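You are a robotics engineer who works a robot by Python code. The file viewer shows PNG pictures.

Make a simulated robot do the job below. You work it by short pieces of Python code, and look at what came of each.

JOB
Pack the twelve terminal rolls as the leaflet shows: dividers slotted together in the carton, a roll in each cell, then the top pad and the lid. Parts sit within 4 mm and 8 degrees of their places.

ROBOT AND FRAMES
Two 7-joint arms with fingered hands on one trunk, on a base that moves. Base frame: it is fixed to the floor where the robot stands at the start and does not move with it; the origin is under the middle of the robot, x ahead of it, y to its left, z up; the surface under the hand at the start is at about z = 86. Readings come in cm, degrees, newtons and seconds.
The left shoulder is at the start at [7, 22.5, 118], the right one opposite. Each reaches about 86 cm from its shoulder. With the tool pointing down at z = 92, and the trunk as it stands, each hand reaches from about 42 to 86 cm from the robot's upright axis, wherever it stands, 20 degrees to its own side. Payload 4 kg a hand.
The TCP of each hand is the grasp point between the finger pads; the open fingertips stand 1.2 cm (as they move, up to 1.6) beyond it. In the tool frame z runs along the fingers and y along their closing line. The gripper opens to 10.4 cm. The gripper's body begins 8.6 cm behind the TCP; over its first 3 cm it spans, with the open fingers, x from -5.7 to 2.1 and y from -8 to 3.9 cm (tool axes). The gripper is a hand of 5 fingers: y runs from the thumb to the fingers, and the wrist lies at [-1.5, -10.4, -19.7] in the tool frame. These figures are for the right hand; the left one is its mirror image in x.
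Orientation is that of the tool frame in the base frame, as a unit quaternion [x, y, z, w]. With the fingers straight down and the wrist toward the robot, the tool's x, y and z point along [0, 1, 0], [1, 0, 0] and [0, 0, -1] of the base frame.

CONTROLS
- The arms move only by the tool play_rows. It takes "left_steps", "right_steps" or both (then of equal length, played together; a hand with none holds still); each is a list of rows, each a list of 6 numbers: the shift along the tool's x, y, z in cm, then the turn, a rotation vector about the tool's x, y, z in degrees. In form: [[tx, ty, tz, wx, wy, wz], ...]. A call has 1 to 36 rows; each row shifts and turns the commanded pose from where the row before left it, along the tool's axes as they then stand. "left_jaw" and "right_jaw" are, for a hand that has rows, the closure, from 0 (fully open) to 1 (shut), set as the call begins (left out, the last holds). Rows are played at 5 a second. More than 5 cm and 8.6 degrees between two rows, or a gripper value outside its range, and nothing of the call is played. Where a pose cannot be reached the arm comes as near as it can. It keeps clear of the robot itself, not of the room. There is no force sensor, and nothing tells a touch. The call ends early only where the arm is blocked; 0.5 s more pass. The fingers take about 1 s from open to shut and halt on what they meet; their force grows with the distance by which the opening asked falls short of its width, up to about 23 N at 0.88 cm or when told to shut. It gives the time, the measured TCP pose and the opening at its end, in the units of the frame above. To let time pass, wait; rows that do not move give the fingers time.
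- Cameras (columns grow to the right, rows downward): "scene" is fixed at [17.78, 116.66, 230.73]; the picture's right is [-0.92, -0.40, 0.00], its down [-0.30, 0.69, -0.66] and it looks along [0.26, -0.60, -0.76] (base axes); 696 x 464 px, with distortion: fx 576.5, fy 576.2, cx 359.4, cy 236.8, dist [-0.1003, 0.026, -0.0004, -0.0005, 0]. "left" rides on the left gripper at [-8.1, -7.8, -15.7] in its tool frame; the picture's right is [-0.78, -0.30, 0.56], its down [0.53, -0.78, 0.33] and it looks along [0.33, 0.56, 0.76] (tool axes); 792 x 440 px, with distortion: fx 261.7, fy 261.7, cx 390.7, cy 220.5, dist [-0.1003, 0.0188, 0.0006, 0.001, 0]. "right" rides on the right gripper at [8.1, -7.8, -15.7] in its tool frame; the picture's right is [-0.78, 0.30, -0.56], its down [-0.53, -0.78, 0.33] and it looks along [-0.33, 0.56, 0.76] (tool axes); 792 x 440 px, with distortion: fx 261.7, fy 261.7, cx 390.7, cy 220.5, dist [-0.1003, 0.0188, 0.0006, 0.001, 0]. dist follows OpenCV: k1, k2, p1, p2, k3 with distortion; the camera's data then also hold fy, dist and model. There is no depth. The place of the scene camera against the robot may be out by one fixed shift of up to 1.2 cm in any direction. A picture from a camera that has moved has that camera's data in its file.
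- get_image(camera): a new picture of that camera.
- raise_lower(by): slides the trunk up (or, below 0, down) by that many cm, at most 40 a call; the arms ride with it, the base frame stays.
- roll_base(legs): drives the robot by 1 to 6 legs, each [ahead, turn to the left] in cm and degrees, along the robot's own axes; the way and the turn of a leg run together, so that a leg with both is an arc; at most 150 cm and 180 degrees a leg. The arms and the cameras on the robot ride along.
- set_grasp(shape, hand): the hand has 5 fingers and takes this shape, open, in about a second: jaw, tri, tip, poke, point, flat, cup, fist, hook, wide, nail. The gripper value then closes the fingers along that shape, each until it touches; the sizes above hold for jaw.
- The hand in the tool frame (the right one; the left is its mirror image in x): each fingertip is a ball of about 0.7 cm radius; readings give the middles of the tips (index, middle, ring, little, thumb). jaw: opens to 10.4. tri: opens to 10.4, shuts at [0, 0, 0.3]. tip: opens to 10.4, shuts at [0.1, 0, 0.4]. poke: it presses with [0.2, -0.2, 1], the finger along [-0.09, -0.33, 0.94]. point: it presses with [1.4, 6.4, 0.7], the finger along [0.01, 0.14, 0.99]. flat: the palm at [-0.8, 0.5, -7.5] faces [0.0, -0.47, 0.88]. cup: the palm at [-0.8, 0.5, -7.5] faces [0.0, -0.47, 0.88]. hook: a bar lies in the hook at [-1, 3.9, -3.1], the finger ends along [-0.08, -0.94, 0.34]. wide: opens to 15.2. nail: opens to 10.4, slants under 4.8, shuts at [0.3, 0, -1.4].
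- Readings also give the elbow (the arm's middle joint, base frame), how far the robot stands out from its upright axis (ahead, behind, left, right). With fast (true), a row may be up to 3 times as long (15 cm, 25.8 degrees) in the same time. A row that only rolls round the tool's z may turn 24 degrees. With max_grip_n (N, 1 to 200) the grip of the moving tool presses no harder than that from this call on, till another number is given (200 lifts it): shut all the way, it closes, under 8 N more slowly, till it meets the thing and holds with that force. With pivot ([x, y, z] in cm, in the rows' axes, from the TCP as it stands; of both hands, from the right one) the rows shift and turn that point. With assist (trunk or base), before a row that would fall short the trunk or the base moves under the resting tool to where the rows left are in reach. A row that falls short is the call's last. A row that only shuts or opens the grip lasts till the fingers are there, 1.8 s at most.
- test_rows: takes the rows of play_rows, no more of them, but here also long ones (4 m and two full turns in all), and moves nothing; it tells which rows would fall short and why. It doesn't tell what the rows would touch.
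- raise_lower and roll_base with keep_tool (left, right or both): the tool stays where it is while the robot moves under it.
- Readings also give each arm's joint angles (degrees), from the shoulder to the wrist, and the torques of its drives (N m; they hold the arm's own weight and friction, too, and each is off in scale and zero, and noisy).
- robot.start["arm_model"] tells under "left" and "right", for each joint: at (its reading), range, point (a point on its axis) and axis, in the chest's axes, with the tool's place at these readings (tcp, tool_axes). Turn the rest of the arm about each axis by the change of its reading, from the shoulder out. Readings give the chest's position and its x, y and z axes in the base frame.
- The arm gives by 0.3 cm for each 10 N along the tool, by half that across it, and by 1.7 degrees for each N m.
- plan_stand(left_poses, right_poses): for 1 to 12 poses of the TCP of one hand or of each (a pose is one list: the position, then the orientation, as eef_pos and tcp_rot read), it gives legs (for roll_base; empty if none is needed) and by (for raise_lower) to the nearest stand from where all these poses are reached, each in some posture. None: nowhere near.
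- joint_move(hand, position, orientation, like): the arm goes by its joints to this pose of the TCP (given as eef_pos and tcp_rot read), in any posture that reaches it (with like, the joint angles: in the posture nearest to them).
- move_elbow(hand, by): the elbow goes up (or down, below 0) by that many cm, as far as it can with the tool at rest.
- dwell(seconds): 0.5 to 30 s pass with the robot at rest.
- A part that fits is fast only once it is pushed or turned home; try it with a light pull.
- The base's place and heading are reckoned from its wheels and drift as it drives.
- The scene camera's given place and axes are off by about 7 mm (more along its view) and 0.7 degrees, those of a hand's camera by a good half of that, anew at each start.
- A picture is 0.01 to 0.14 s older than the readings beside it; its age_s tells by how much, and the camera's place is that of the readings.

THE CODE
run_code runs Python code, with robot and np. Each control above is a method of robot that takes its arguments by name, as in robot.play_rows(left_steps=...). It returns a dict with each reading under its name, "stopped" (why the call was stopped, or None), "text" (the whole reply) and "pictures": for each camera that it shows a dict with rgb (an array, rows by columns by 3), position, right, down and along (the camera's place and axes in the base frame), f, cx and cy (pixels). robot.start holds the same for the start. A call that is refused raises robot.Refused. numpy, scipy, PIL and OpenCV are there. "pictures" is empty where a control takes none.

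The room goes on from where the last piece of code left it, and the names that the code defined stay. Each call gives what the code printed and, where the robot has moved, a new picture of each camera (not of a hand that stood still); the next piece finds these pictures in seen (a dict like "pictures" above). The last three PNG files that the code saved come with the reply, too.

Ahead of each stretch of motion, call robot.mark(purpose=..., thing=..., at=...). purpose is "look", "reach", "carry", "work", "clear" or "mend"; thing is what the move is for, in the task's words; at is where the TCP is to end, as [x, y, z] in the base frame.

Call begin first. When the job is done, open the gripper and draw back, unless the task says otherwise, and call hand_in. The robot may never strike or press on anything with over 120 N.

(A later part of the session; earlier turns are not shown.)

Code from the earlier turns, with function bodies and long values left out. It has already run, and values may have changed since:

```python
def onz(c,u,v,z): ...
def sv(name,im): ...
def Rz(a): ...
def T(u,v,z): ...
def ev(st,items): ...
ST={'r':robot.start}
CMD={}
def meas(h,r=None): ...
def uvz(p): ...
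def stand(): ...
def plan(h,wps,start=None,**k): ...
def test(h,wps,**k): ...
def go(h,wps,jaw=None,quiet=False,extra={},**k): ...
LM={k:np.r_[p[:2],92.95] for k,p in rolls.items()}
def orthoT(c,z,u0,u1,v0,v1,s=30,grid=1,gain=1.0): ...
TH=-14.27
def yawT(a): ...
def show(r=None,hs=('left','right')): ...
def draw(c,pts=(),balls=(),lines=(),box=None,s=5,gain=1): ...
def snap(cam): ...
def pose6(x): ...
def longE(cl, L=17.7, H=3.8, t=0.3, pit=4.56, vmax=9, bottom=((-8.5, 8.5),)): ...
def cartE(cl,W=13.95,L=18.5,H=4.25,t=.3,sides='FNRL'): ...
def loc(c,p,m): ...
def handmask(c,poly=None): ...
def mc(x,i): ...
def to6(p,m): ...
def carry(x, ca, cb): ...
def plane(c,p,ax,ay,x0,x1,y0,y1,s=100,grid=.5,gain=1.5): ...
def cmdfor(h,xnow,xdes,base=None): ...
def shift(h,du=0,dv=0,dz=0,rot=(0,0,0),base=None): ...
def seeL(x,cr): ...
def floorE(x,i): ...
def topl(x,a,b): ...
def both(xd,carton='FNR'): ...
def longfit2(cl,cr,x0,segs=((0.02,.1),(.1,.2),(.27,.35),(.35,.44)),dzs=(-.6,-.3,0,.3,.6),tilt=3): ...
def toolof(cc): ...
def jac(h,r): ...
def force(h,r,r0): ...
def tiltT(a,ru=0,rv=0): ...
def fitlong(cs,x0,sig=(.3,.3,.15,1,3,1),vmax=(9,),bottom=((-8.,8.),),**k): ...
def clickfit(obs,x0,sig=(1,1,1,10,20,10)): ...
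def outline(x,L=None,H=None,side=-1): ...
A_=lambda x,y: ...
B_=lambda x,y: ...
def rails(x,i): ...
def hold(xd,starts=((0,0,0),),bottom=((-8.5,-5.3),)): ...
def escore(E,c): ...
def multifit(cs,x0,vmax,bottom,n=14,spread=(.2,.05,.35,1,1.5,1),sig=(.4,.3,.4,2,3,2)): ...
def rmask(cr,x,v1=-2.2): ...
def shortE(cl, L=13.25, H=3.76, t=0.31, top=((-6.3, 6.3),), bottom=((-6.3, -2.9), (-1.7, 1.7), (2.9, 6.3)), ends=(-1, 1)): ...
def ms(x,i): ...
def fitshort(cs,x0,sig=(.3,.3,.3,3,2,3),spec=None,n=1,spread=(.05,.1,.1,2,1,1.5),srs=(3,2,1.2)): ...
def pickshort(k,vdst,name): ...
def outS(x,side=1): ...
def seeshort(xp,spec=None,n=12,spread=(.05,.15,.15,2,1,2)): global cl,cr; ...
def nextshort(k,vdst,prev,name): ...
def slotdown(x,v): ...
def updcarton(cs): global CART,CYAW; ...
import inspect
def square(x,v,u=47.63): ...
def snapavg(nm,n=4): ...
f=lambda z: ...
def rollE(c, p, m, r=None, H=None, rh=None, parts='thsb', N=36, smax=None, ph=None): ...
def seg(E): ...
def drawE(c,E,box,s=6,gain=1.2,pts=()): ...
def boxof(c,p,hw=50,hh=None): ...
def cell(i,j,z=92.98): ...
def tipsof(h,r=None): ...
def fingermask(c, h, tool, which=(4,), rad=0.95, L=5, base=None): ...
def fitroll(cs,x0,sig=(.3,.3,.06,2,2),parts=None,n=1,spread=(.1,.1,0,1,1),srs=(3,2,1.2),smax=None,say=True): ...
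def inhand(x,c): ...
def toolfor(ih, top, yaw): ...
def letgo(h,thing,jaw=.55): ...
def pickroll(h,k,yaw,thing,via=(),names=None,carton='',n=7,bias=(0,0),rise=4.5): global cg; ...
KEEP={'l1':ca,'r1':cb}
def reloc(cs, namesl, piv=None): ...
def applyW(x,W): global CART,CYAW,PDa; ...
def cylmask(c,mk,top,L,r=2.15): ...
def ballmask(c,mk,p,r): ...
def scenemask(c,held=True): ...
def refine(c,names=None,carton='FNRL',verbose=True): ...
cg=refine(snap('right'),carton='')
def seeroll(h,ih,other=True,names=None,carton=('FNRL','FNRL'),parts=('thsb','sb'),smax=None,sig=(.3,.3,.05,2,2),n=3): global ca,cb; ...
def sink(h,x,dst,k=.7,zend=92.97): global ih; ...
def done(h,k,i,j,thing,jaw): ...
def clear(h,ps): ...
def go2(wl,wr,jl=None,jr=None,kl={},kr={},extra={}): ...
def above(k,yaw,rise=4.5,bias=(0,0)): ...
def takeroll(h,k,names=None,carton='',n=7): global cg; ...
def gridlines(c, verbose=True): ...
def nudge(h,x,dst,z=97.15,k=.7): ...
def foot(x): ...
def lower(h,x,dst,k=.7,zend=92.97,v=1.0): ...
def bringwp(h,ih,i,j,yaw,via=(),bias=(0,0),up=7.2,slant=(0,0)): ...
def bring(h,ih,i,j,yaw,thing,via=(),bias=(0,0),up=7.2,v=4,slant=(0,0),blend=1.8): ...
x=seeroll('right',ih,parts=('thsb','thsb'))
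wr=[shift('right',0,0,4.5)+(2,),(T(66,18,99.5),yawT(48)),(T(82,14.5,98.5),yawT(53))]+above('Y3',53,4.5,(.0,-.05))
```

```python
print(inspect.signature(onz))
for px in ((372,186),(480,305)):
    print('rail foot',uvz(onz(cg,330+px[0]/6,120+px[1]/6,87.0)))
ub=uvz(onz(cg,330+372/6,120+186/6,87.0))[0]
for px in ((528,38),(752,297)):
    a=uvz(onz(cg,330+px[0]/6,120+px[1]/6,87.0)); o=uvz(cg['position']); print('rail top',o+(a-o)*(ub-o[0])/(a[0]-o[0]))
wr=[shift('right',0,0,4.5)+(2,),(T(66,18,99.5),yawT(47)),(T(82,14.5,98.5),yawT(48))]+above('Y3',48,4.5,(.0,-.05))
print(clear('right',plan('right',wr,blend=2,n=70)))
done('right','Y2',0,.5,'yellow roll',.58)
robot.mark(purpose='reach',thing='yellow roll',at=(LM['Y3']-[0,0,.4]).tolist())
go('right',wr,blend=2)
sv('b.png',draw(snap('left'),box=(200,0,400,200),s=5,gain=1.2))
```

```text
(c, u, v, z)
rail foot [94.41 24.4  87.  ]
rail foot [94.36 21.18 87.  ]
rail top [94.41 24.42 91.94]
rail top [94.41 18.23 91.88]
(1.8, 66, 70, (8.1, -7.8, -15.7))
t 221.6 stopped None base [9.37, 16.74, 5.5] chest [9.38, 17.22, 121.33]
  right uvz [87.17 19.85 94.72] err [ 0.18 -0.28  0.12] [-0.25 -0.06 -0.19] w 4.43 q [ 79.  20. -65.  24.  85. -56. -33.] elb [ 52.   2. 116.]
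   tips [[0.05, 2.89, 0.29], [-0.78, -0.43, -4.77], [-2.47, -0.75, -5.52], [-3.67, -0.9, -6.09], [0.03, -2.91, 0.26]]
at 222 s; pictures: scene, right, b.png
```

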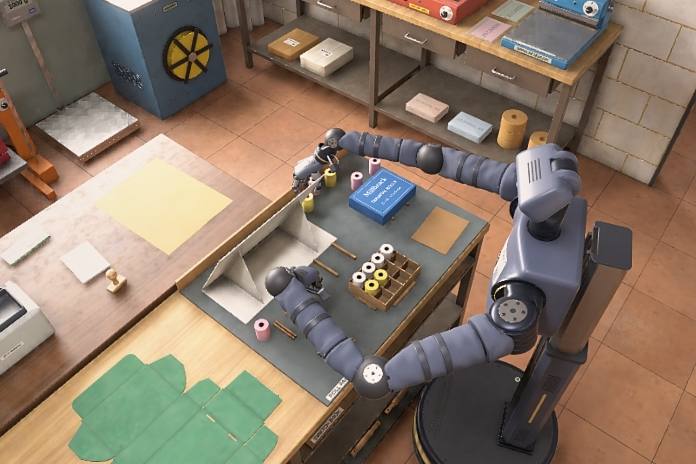

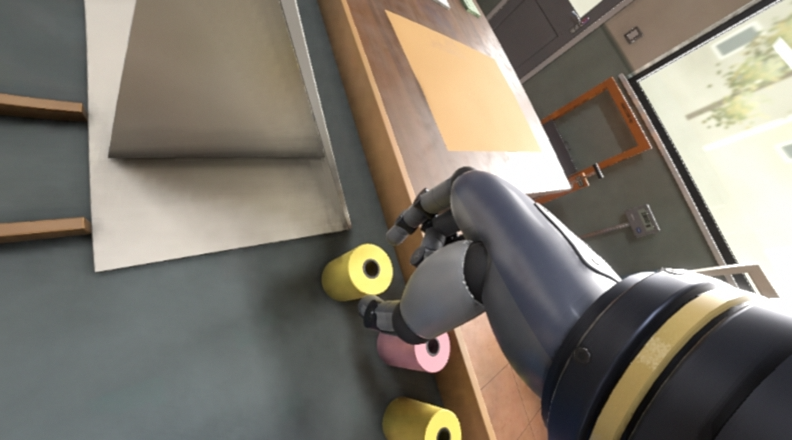

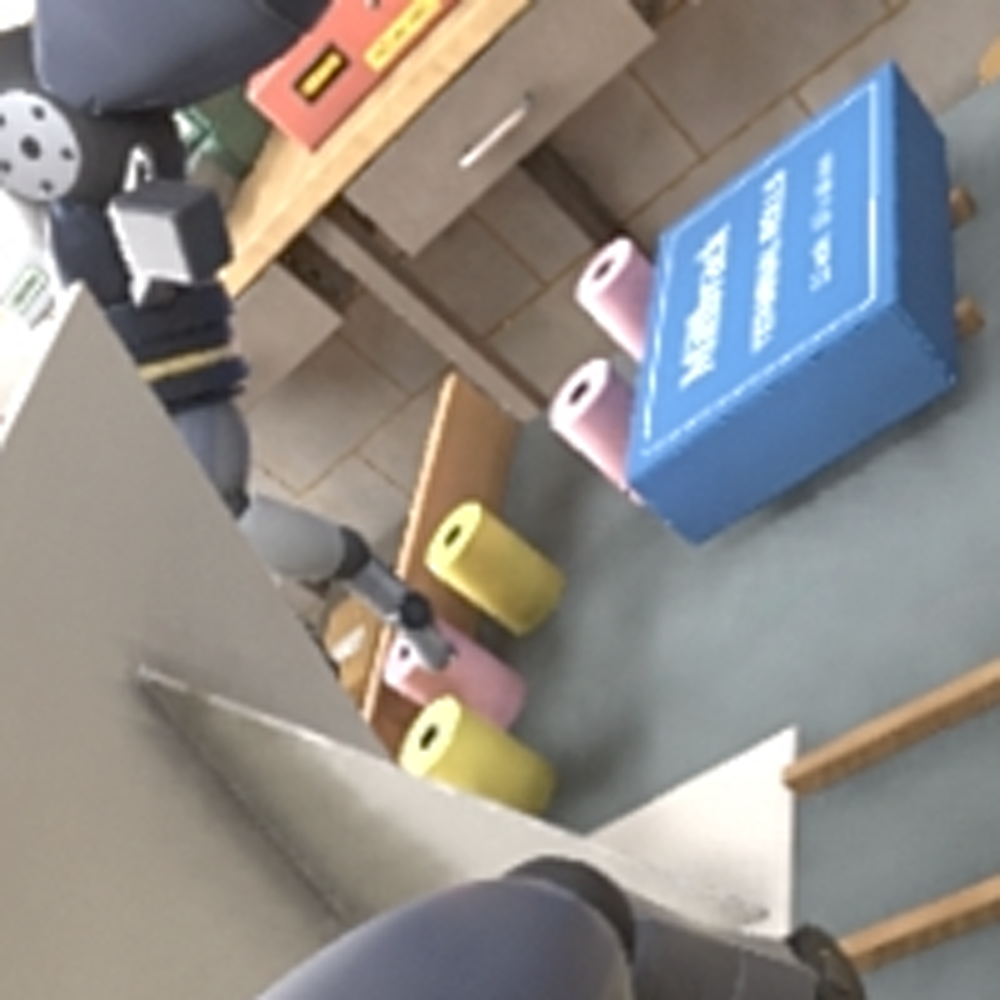

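```python
ih=takeroll('right','Y3')
dst=bring('right',ih,0,-.5,45,'yellow roll',via=[(T(69,16,101),yawT(46))],bias=(.02,0),slant=(-2,-4.5),up=6.5)
x=seeroll('right',ih,parts=('thsb','thsb'))
```

```text
roll [87.2, 19.99, 92.73, 0.0, 0.0] bottom [87.2  19.99 87.03] score 1246
 off [ 0.14  0.24 -2.01]
 width 3.78 [[0.01, 2.52, 0.43], [0.01, -2.6, 0.27]]
 roll [87.06, 20.16, 92.72, -0.22, 1.1] bottom [86.96 20.14 87.02] score 977
 in hand [ 0.15 -0.09 -0.39]
stand clearance (1.6, 0, 60, (0, 0, 1.5))
cell [47.6  26.95 92.98]
 pred [47.7  26.81 97.53 -0.27  0.01] tool [47.87 26.77 97.14] trims [array([-0.07, -0.04, -0.16,  0.1 , -0.16, -0.08]), array([ 0.02, -0.07, -0.08, -0.  ,  0.07,  0.05])]
 roll [47.7, 26.83, 97.38, -0.82, 0.6] bottom [47.64 26.75 91.68] score 988
 roll [47.66, 26.83, 97.43, -0.78, 0.35] bottom [47.63 26.75 91.74] score 1983
at 228 s; pictures: scene, right, c.png, a.png
```

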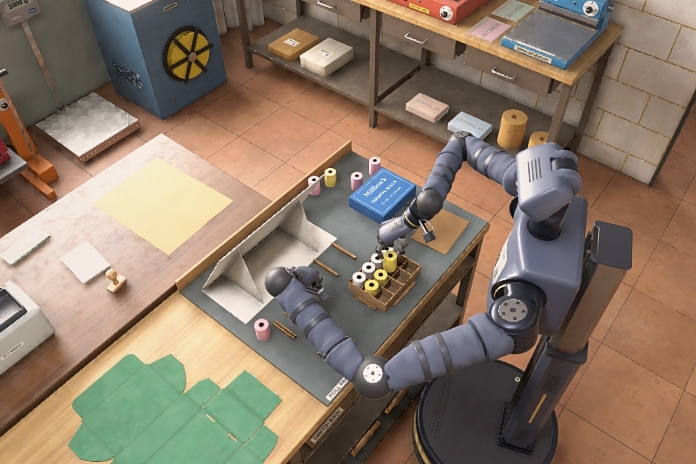

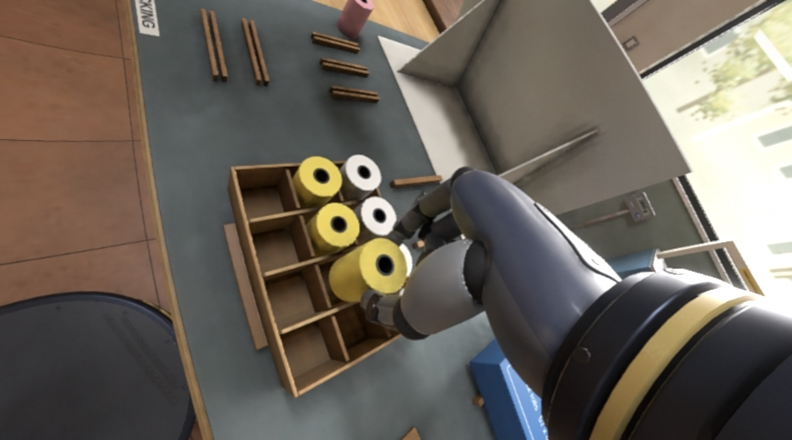

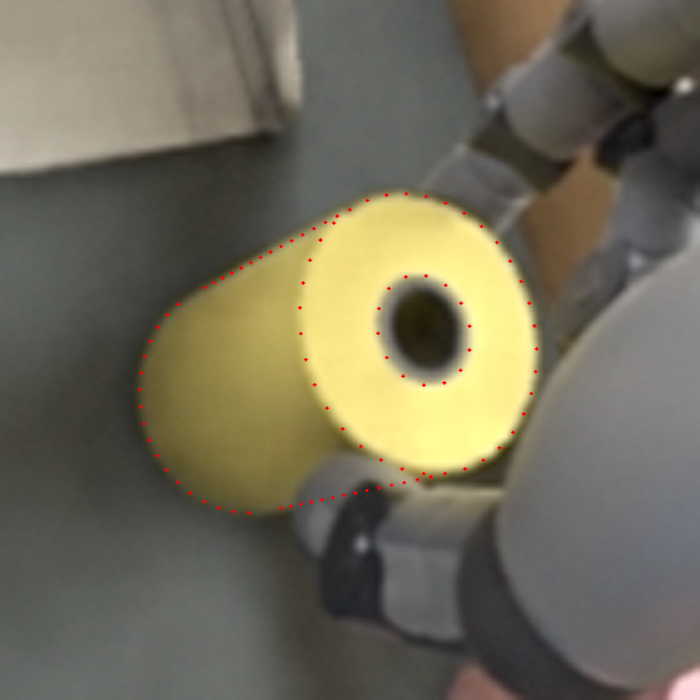

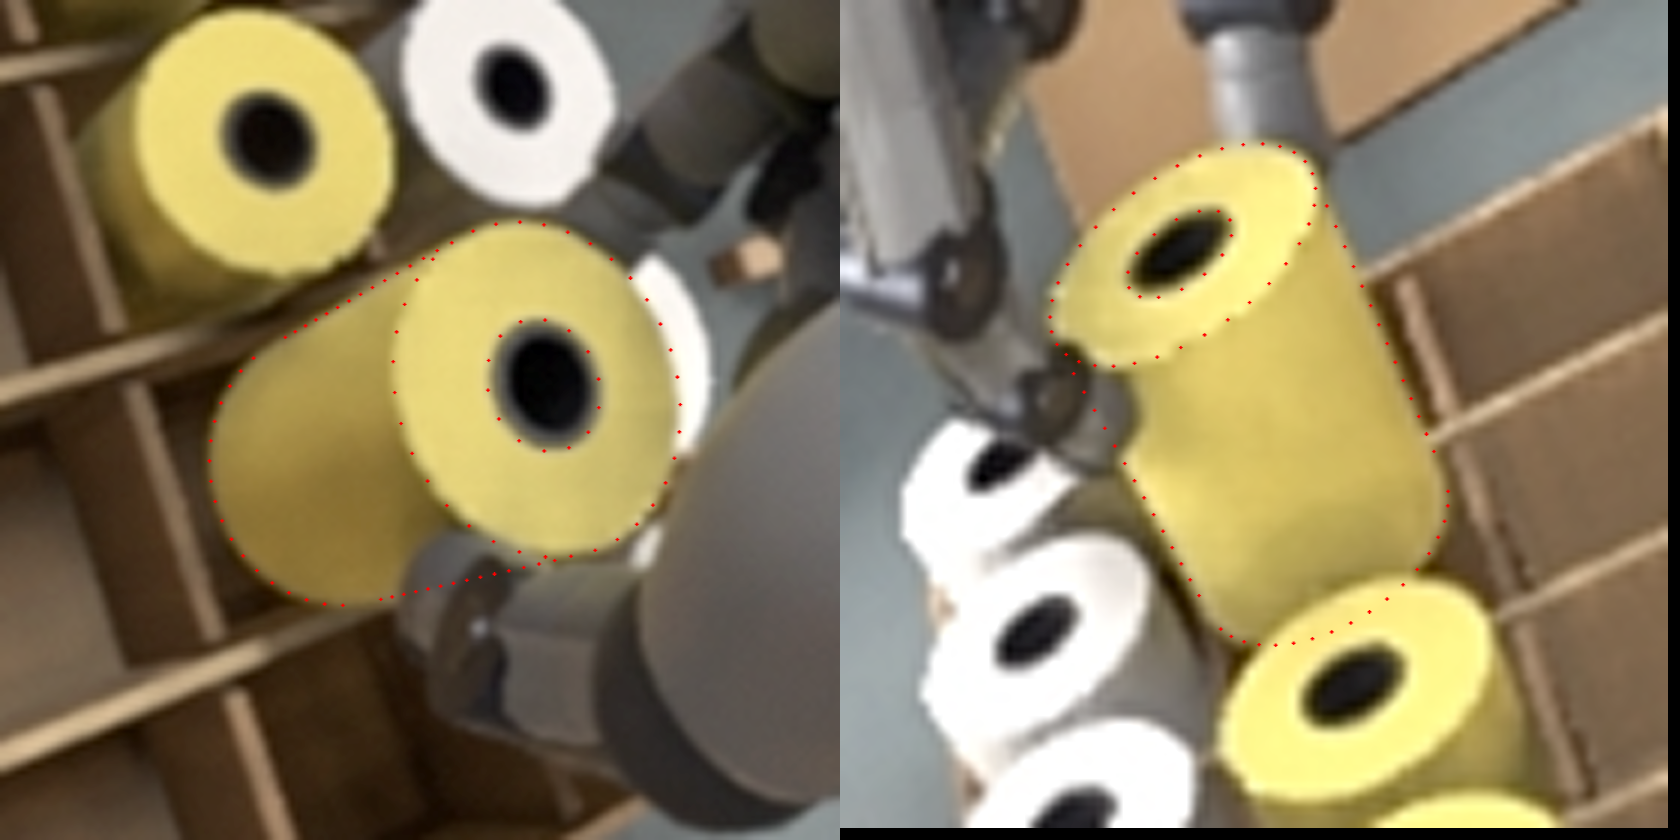

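```python
def seat(h,x,dst,other=True,zend=92.99):
    global ih
    dst=np.array(dst[:2])
    if np.abs(foot(x)[:2]-dst).max()>.13:
        ih=inhand(x,ca); nudge(h,x,dst,z=97.15); x=seeroll(h,ih,other=other,parts=('thsb','thsb'))
    assert np.abs(foot(x)[:2]-dst).max()<.15
    ih=inhand(x,ca); lower(h,x,dst,zend=zend)
    return seeroll(h,ih,other=other,parts=('th','th'),sig=(.3,.3,.3 if other else .05,.3,.3))
xs=seat('right',x,[47.6,26.93])
```

```text
pred [47.63 26.96 97.15  0.02  0.02] tool [47.85 26.9  96.86] trims [array([-0.1 , -0.02,  0.01,  0.04, -0.05, -0.01]), array([ 0.03, -0.07, -0.08, -0.  ,  0.05,  0.06])]
 roll [47.66, 26.97, 97.11, 0.0, 0.19] bottom [47.64 26.97 91.41] score 991
 roll [47.6, 26.95, 97.2, 0.12, -0.15] bottom [47.62 26.97 91.5 ] score 1921
  t 229.8 err [ 0.01 -0.17  0.16] F [1.33 0.45 1.42]
 pred [47.53 27.02 92.98  0.16 -0.1 ] tool [47.77 26.97 92.64] trims [array([ 0.03, -0.02, -0.  ,  0.03,  0.02, -0.05]), array([ 0.01, -0.05, -0.07,  0.  ,  0.06,  0.04])]
 roll [47.5, 27.06, 93.01, 0.32, -0.11] bottom [47.52 27.09 87.31] score 1418
at 230 s; pictures: scene, right, a.png
```

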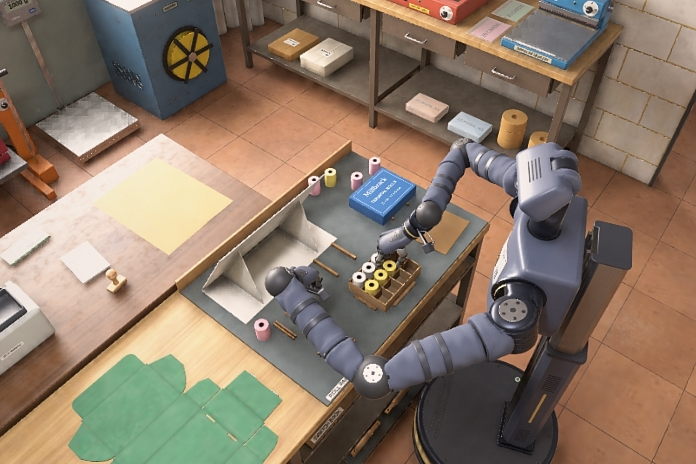

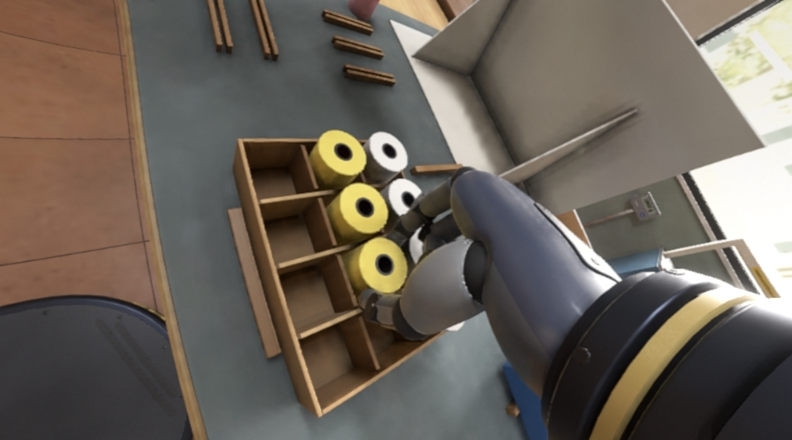

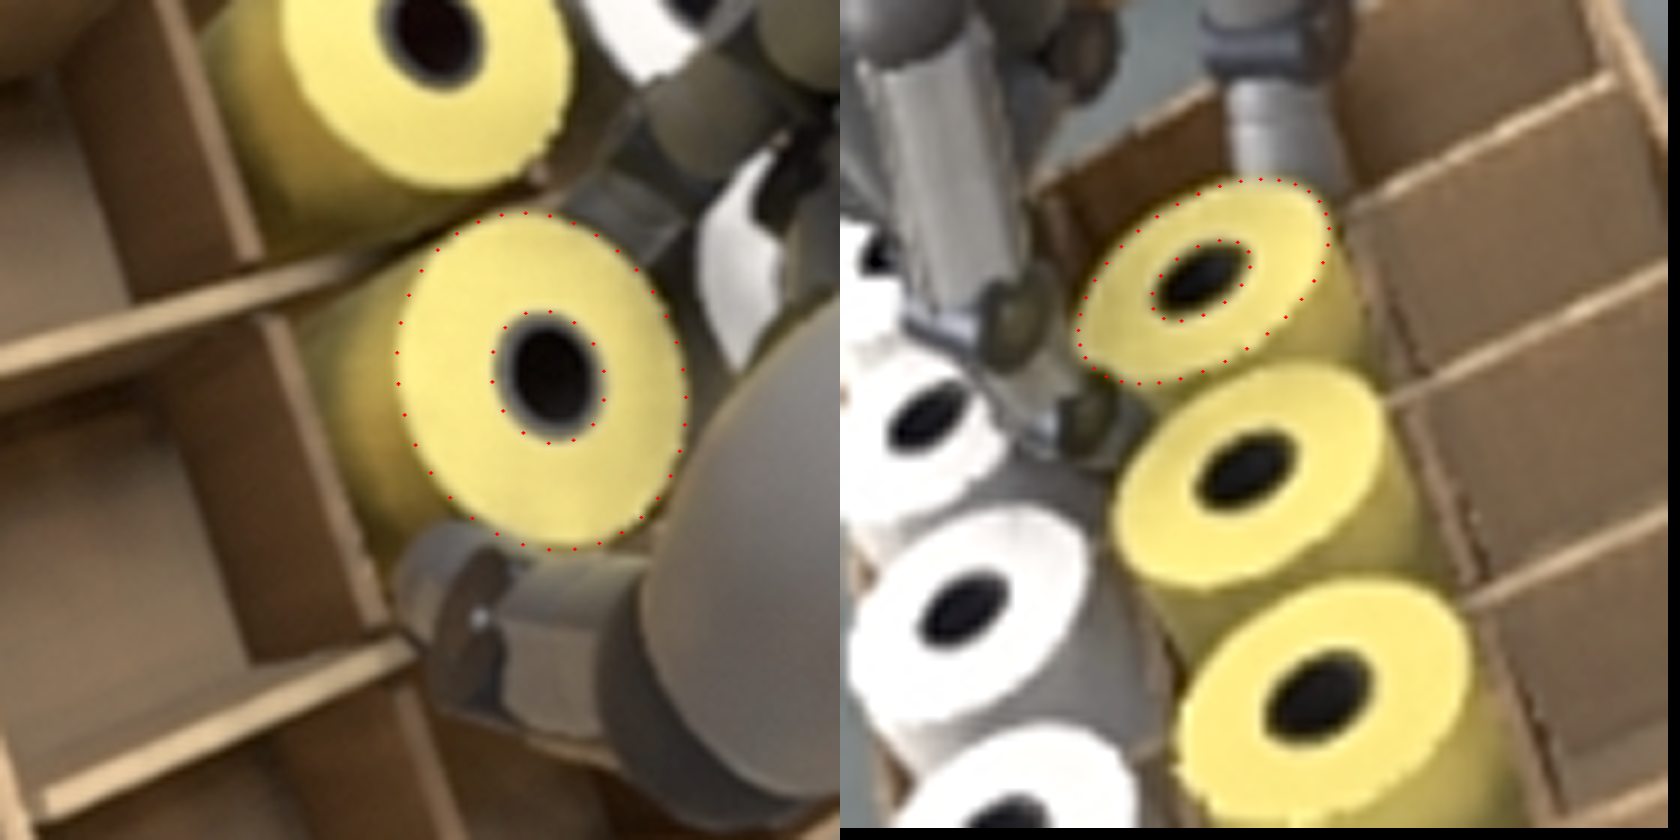

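```python
def lower(h,x,dst,k=.7,zend=92.97,v=1.0):
    b0=CMD[h]; late=np.array([0,.04]) if h=='right' else np.array([.0,-.03])
    def f(z,e=0):
        xd=np.r_[0,0,0,x[3]*(1-k),x[4]*(1-k),0]; up=Rz(-TH)@pose6(xd)[1][:,2]
        xd[:3]=np.r_[np.array(dst[:2])+e*late,z-5.7]+up*5.7; return cmdfor(h,x,xd,base=b0)
    r0=ST['r']
    go(h,[f(x[2]-.12)+(.2,),f(96.3,.5)+(.55,),f(93.5,1)+(v,),f(zend,1)+(.55,)],blend=0,quiet=True,ease=False)
    p,m=meas(h); print('  t',ST['r']['t'],'err',Rz(-TH)@(p-CMD[h][0]),'F',force(h,ST['r'],r0))
def reachroll(h,k,yaw,thing,via,bias=(0,-.05),rise=5):
    wp=[shift(h,0,0,4.5)+(2,)]+via+above(k,yaw,rise,bias); cl_=clear(h,plan(h,wp,blend=2,n=60)); print('stand clearance',cl_); assert cl_[0]>1
    robot.mark(purpose='reach',thing=thing,at=(LM[k]-[0,0,.4]).tolist()); go(h,wp,blend=2,quiet=True)
done('right','Y3',0,-.5,'yellow roll',.58)
reachroll('right','Y4',18,'yellow roll',[(T(67,16,99.5),yawT(32))])
ih=takeroll('right','Y4')
dst=bring('right',ih,0,-1.5,45,'yellow roll',bias=(.04,-.03),slant=(-1,0),up=7)
x=seeroll('right',ih,parts=('thsb','thsb'))
```

```text
stand clearance (6.8, 34, 60, (0.9, 3.4, -8))
 roll [88.69, 5.97, 92.72, 0.0, 0.0] bottom [88.69  5.97 87.02] score 1245
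 off [ 0.08  0.22 -1.97]
 width 3.38 [[0.05, 2.36, 0.41], [-0.02, -2.63, 0.34]]
 roll [88.69, 5.93, 92.72, 0.25, 0.44] bottom [88.65  5.96 87.02] score 843
 in hand [-0.04 -0.19 -0.4 ]
stand clearance (7.5, 27, 60, (0.9, 3.4, -8))
cell [47.61 22.39 92.98]
 pred [47.71 22.29 97.4  -0.03 -0.06] tool [47.82 22.45 97.  ] trims [array([-0.08, -0.07, -0.07,  0.1 , -0.09, -0.01]), array([ 0.02, -0.09, -0.09, -0.  ,  0.04,  0.07])]
 roll [47.71, 22.32, 97.34, -0.19, 1.35] bottom [47.58 22.31 91.64] score 897
 roll [47.68, 22.32, 97.39, -0.17, 1.14] bottom [47.56 22.3  91.69] score 1816
at 241 s; pictures: scene, right, c.png, a.png
```

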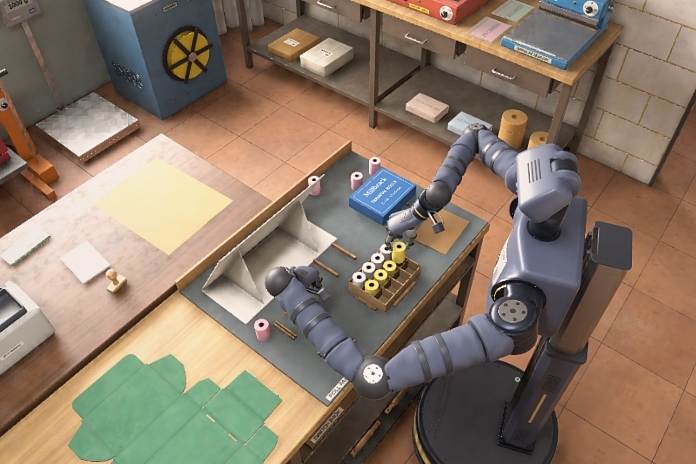

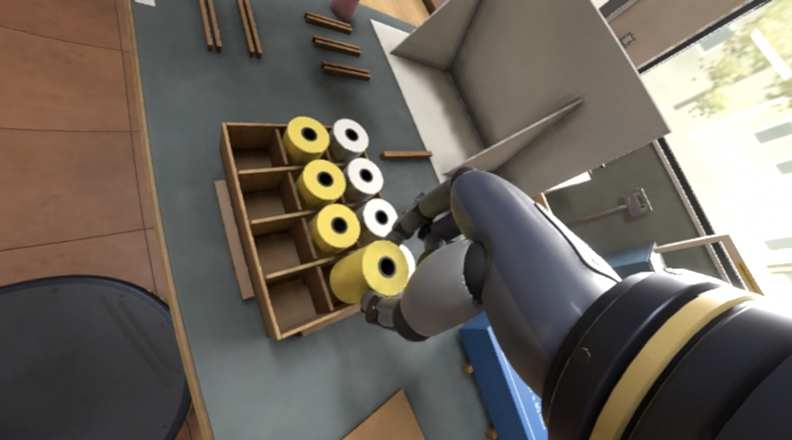

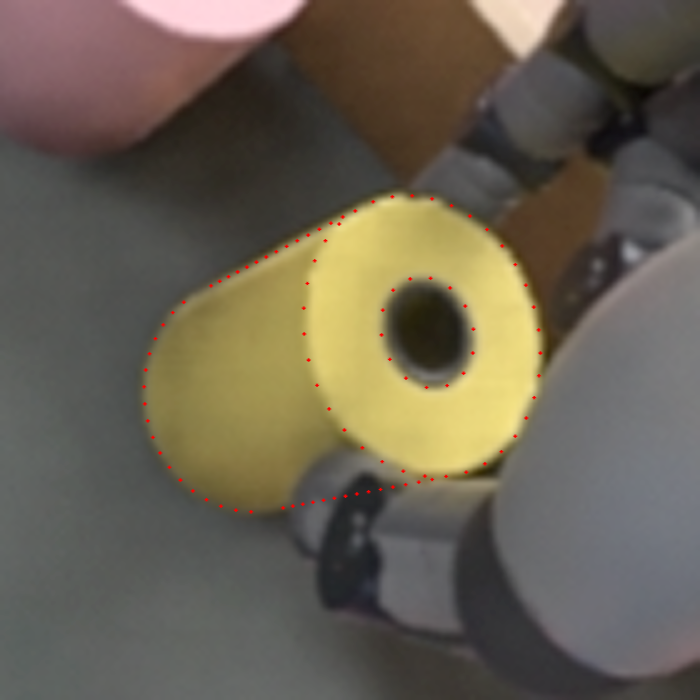

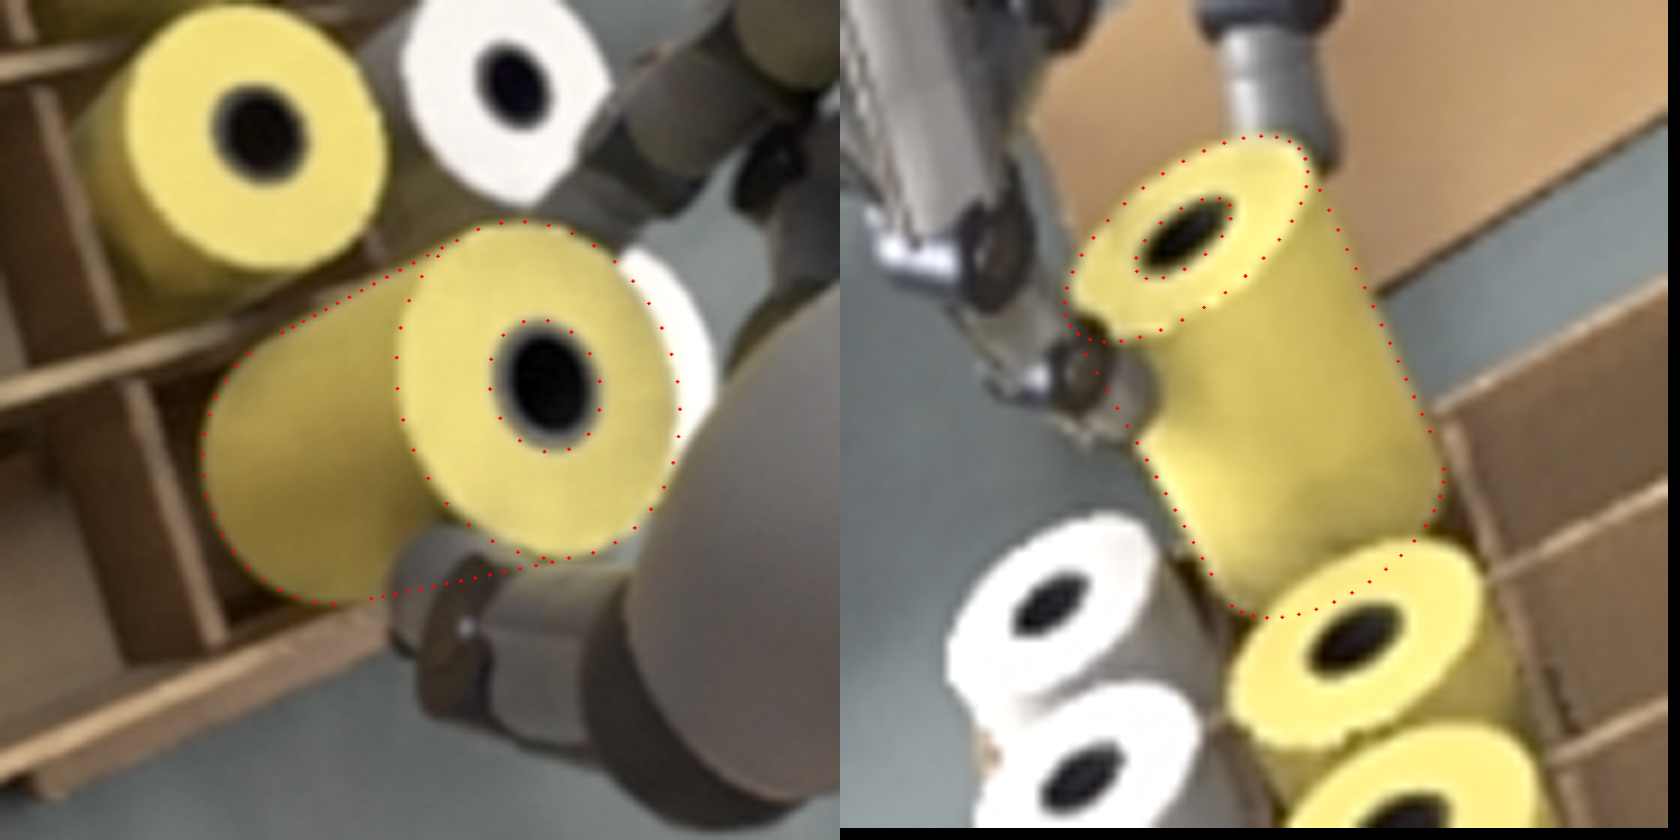

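```python
xs=seat('right',x,[47.62,22.39]); gridlines(ca)
st=stand()
ev(st,[('P1','left',LM['P1']-[0,0,.4],yawT(y)) for y in (-20,-35)]+[('c','left',T(*cell(-1,-1.5,z)),yawT(y)) for y in (-75,-90) for z in (92.6,101)]+[('c','right',T(*cell(-1,j,z)),yawT(45)) for j in (-1.5,-.5) for z in (92.6,99.5,101)]+[('P2','right',LM['P2']-[0,0,.4],yawT(y)) for y in (15,25,35)])
print(clear('left',[(LM['P1']+[0,0,z],yawT(-30)) for z in range(10)]))
```

```text
t 242.7 err [ 0.09 -0.22  0.1 ] F [-0.11 -1.65  1.99]
 pred [47.53 22.44 93.08 -0.28  0.4 ] tool [47.68 22.57 92.7 ] trims [array([-0.01, -0.02, -0.01,  0.01, -0.02,  0.  ]), array([ 0.03, -0.07, -0.08, -0.01,  0.04,  0.06])]
 roll [47.49, 22.47, 93.11, -0.28, 0.83] bottom [47.41 22.45 87.41] score 1215
{'L-1 c-0.5': 0.02, 'L-1 c+0.5': 0.02, 'L-1 c+1.5': 0.04, 'S-1 r-1': 0.02, 'S+0 r-1': 0.02, 'S+1 r-1': -0.06}
  P1             l e=0.00 [ 63.  30. -46.  55.  71. -65. -30.] elbow uvz [ 24.  66. 109.]
  P1             l e=0.01 [ 66.  25. -41.  42.  76. -72. -53.] elbow uvz [ 26.  64. 110.]
  c              l e=0.00 [ 58.  17. -72. 109.  70. -70. -11.] elbow uvz [ 27.  59. 105.]
  c              l e=0.00 [ 65.  14. -66. 112.  77. -77.  -6.] elbow uvz [ 30.  59. 109.]
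  c              l e=0.00 [ 56.  14. -69. 103.  79. -76. -31.] elbow uvz [ 28.  57. 104.]
  c              l e=0.00 [ 64.  11. -62. 105.  85. -83. -24.] elbow uvz [ 30.  57. 108.]
  c              r e=0.00 [ 41.  46. -62. 143.  30. -87.  54.] elbow uvz [ 42. -15. 104.]
  c              r e=0.96 [ 54.  43. -58. 144.  46. -95.  58.] elbow uvz [ 46. -13. 108.]
  c              r e=1.02 [ 58.  43. -58. 144.  50. -97.  59.] elbow uvz [ 47. -12. 109.]
  c              r e=0.00 [ 45.  36. -66. 137.  28. -91.  56.] elbow uvz [ 44. -10. 102.]
  c              r e=0.00 [ 57.  34. -63. 140.  42. -99.  61.] elbow uvz [ 48.  -8. 107.]
  c              r e=0.00 [  60.   34.  -62.  140.   45. -100.   62.] elbow uvz [ 48.  -7. 108.]
  P2             r e=0.01 [ 73.  23. -52.  28.  52. -53.   6.] elbow uvz [ 51.  -1. 113.]
  P2             r e=0.02 [ 74.  21. -47.  21.  58. -52. -14.] elbow uvz [ 51.   1. 114.]
  P2             r e=0.48 [ 78.  18. -40.   8.  63. -52. -35.] elbow uvz [ 52.   3. 116.]
(6.7, 9, 10, (-1.5, 0, -9))
at 243 s; pictures: scene, right, a.png
```

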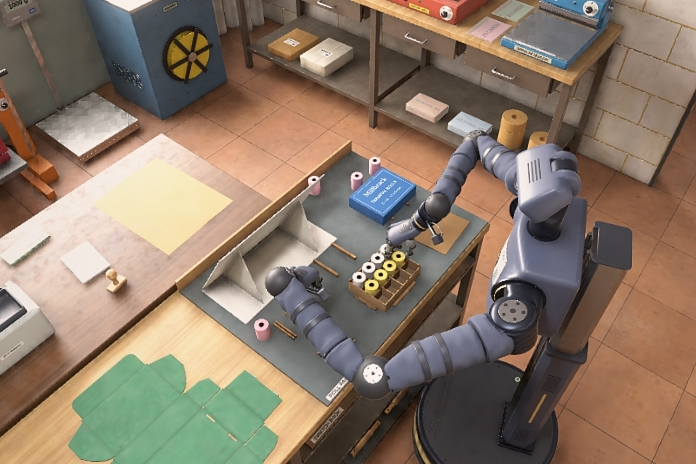

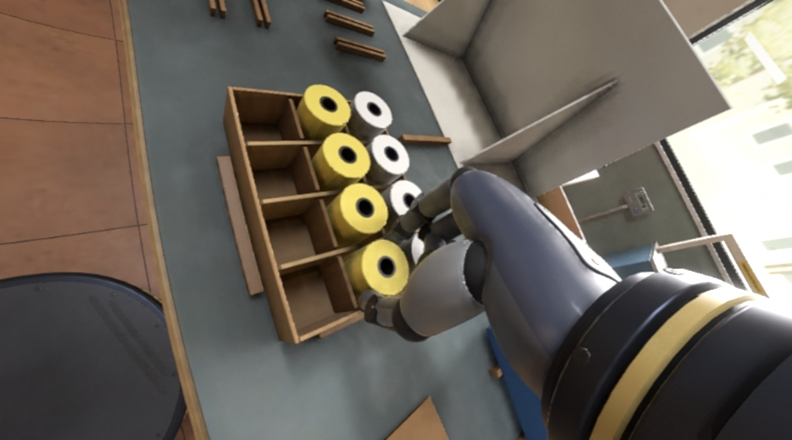

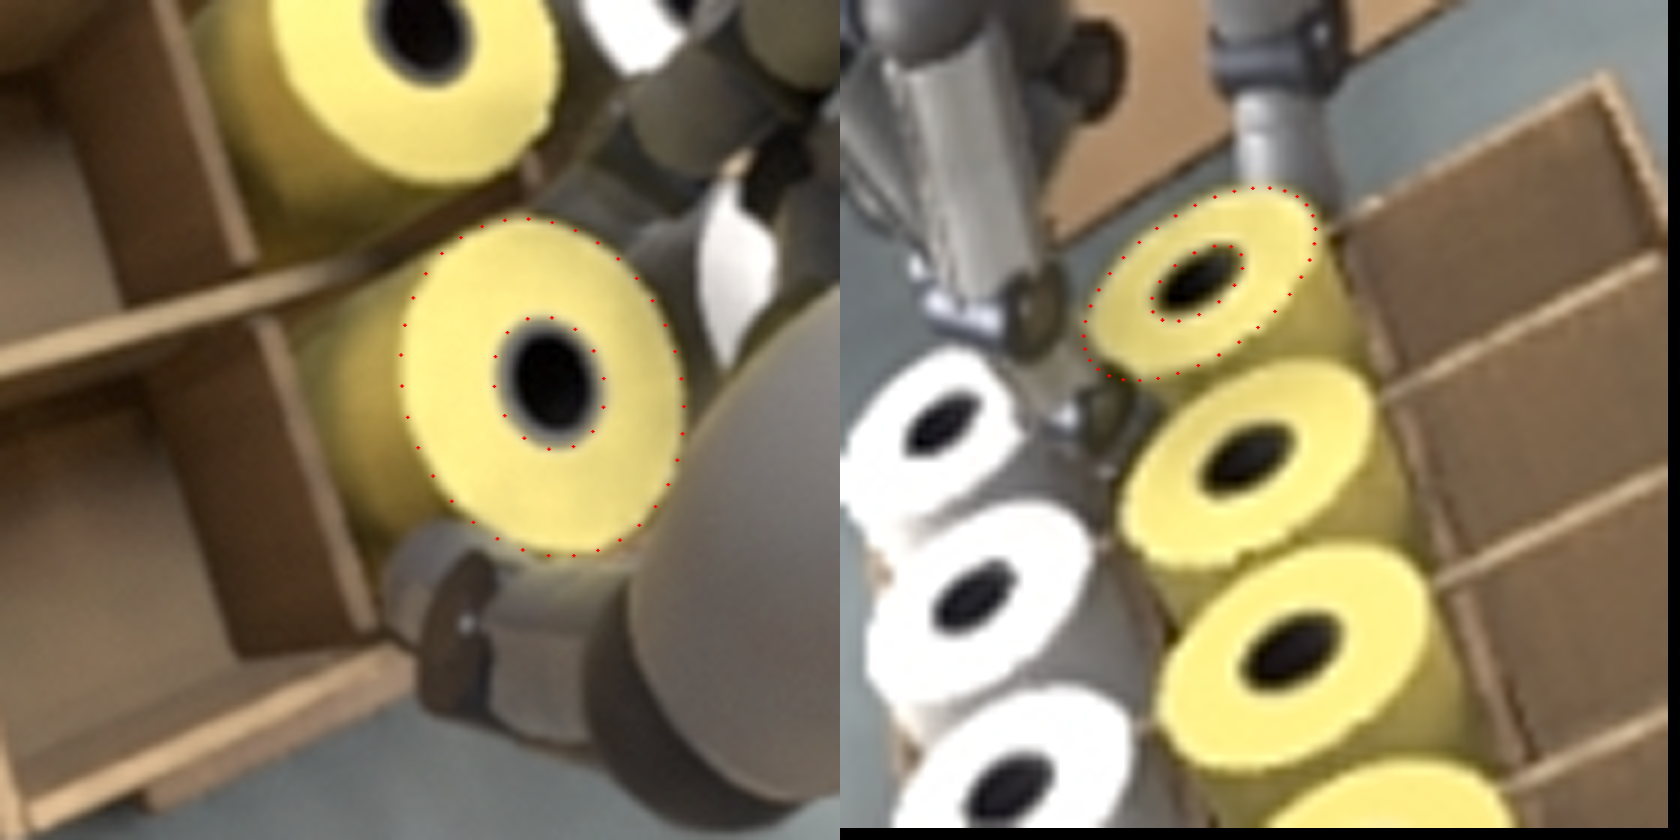

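```python
go('right',[shift('right',0.03,0,-.1)],n=1,quiet=True)
done('right','Y4',0,-1.5,'yellow roll',.58)
wr=[shift('right',0,0,4.5)+(2,),(T(68,16,99.5),yawT(32))]+above('P2',20,5,(0,-.1))
wl=above('P1',-28,5.5,(0,.05))
print(clear('right',plan('right',wr,blend=2,n=60)),clear('left',plan('left',wl,blend=2,n=30)))
robot.mark(purpose='reach',thing='pink roll',at=(LM['P1']-[0,0,.4]).tolist())
go2(wl,wr,kl=dict(blend=2),kr=dict(blend=2)); show()
ih=takeroll('left','P1')
dst=bring('left',ih,-1,-1.5,-75,'pink roll',bias=(.05,0),up=6.8,slant=(-1.5,-1.5),blend=2.2)
x=seeroll('left',ih,other=False)
```

```text
(3.7, 47, 60, (8.1, -7.8, -15.7)) (8.6, 21, 30, (-1.5, 0, -9))
t 248.2 stopped None base [9.37, 16.74, 5.5] chest [9.37, 17.05, 121.61]
  left uvz [63.31 66.28 94.3 ] err [-0.11  0.26 -0.3 ] [ 0.11  0.23 -0.08] w 4.66 q [ 75.  33. -72.  50.  97. -60. -40.] elb [ 24.  67. 115.]
   tips [[-0.87, 2.97, 0.39], [0.95, 3.1, 0.43], [2.5, -0.72, -5.56], [3.63, -0.82, -6.19], [-0.06, -3.28, 0.28]]
  right uvz [90.71 12.32 94.7 ] err [ 0.2  -0.32  0.1 ] [-0.05 -0.1  -0.14] w 4.36 q [ 79.  26. -69.  28.  71. -51.   0.] elb [ 51.  -1. 116.]
   tips [[0.06, 2.95, 0.4], [-0.9, -0.45, -4.69], [-2.47, -0.7, -5.63], [-3.59, -0.92, -6.16], [0.03, -2.99, 0.34]]
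 roll [63.35, 66.21, 92.71, 0.0, -0.0] bottom [63.35 66.21 87.01] score 893
 off [ 0.1   0.   -1.63]
 width 3.24 [[-0.85, 2.24, 0.36], [-0.03, -2.73, 0.3]]
 roll [63.26, 66.09, 92.7, -0.07, -0.31] bottom [63.29 66.08 87.  ] score 776
 in hand [-0.13 -0.23 -0.28]
stand clearance (8.5, 8, 60, (-1.5, 0, -9))
cell [43.04 22.38 92.98]
 pred [42.86 22.37 97.3  -0.1   0.17] tool [43.05 22.19 97.01] trims [array([ 0.09, -0.1 , -0.01, -0.02,  0.1 , -0.13])]
 roll [43.07, 22.24, 97.09, -0.1, 2.04] bottom [42.87 22.23 91.39] score 1016
at 254 s; pictures: scene, right, left, c.png, a.png
```

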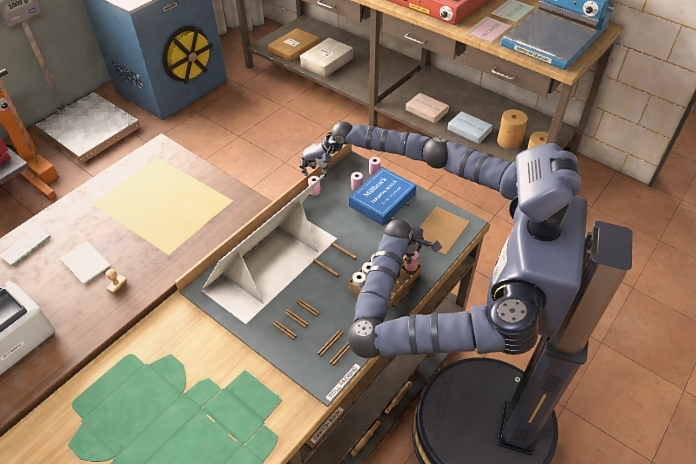

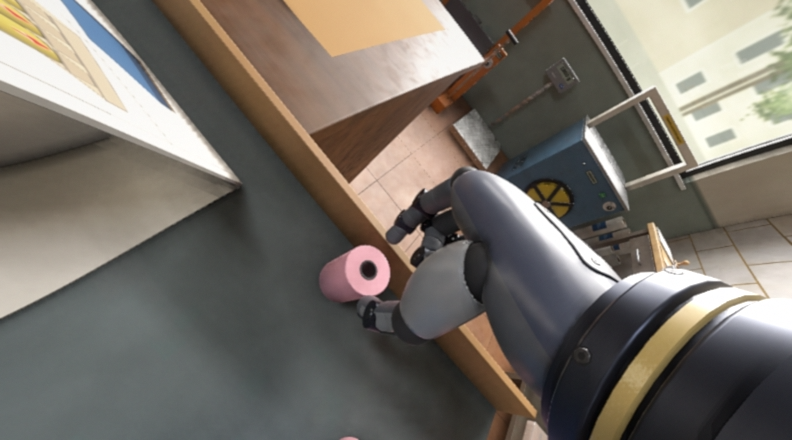

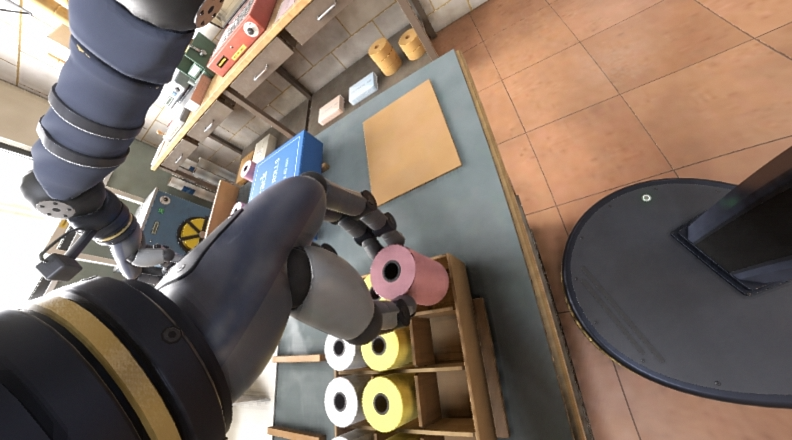

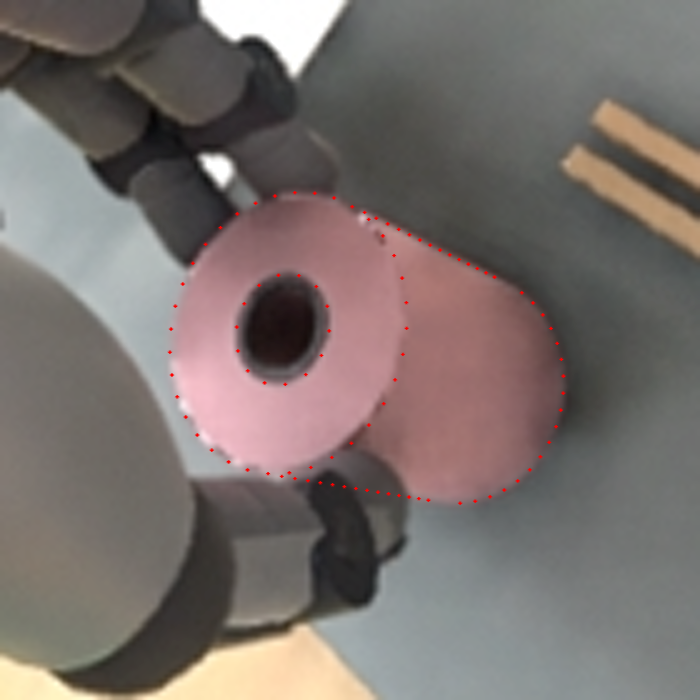

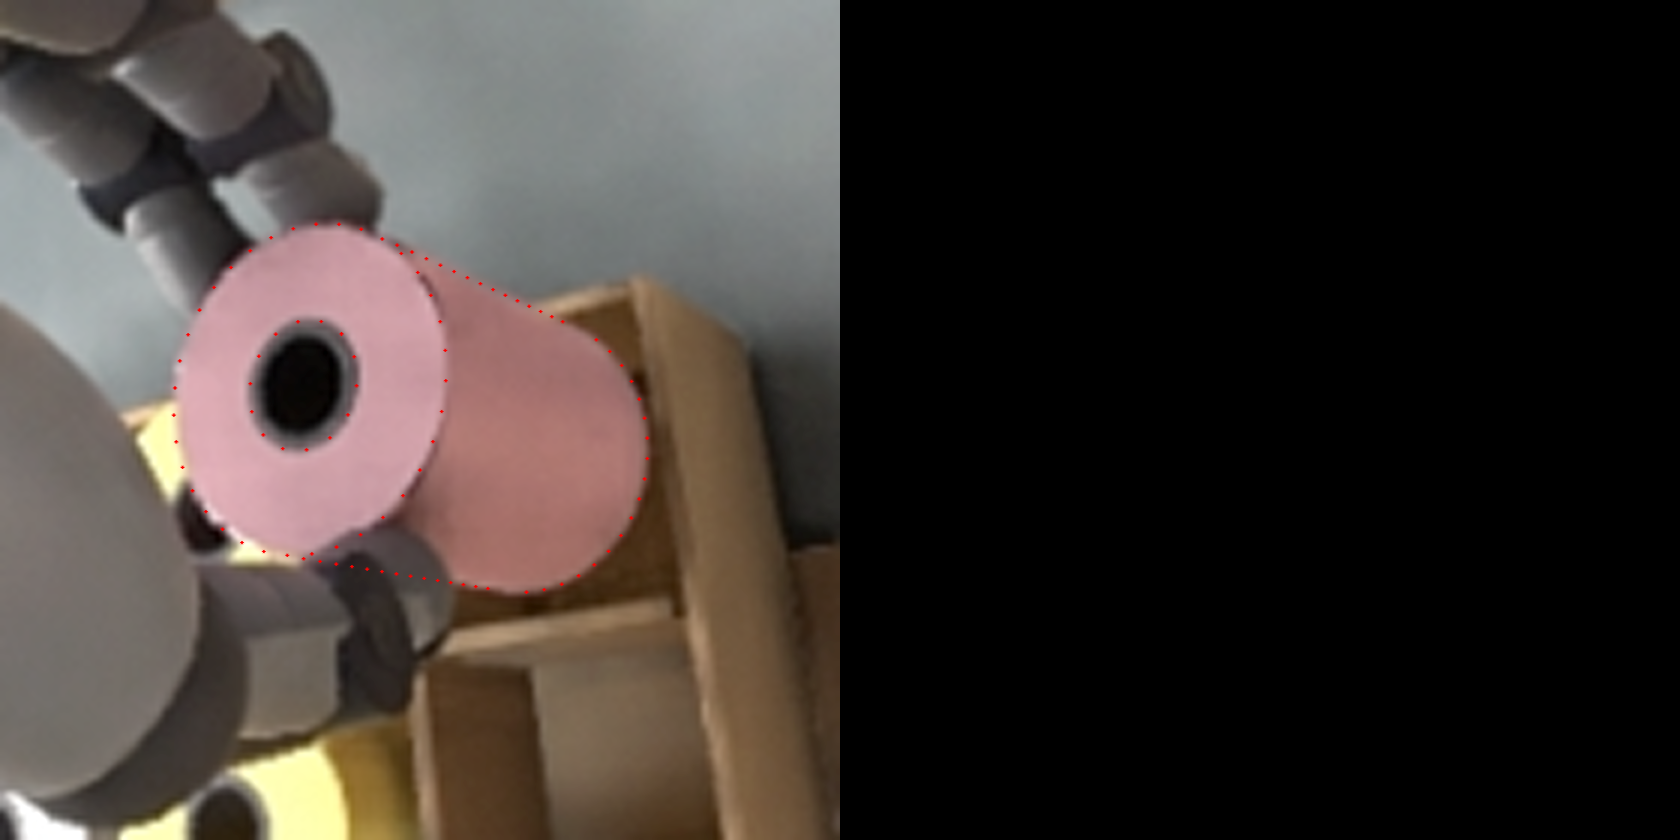

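```python
gridlines(ca); KEEP['l5']=ca
ih=inhand(x,ca); nudge('left',x,[43.08,22.38],z=x[2])
x=seeroll('left',ih,other=False); gridlines(ca)
sv('b.png',orthoT(ca,91.27,39,50,19,33,70,1,1.3))
```

```text
{'S+0 r-1': 0.04}
 pred [43.17 22.38 97.08 -0.02  0.51] tool [43.15 22.33 97.01] trims [array([ 0.09, -0.03, -0.02,  0.03,  0.  , -0.16])]
 roll [43.18, 22.38, 97.07, 0.02, 0.55] bottom [43.13 22.38 91.37] score 1006
{'S+0 r-1': 0.02}
at 255 s; pictures: scene, a.png, b.png
```

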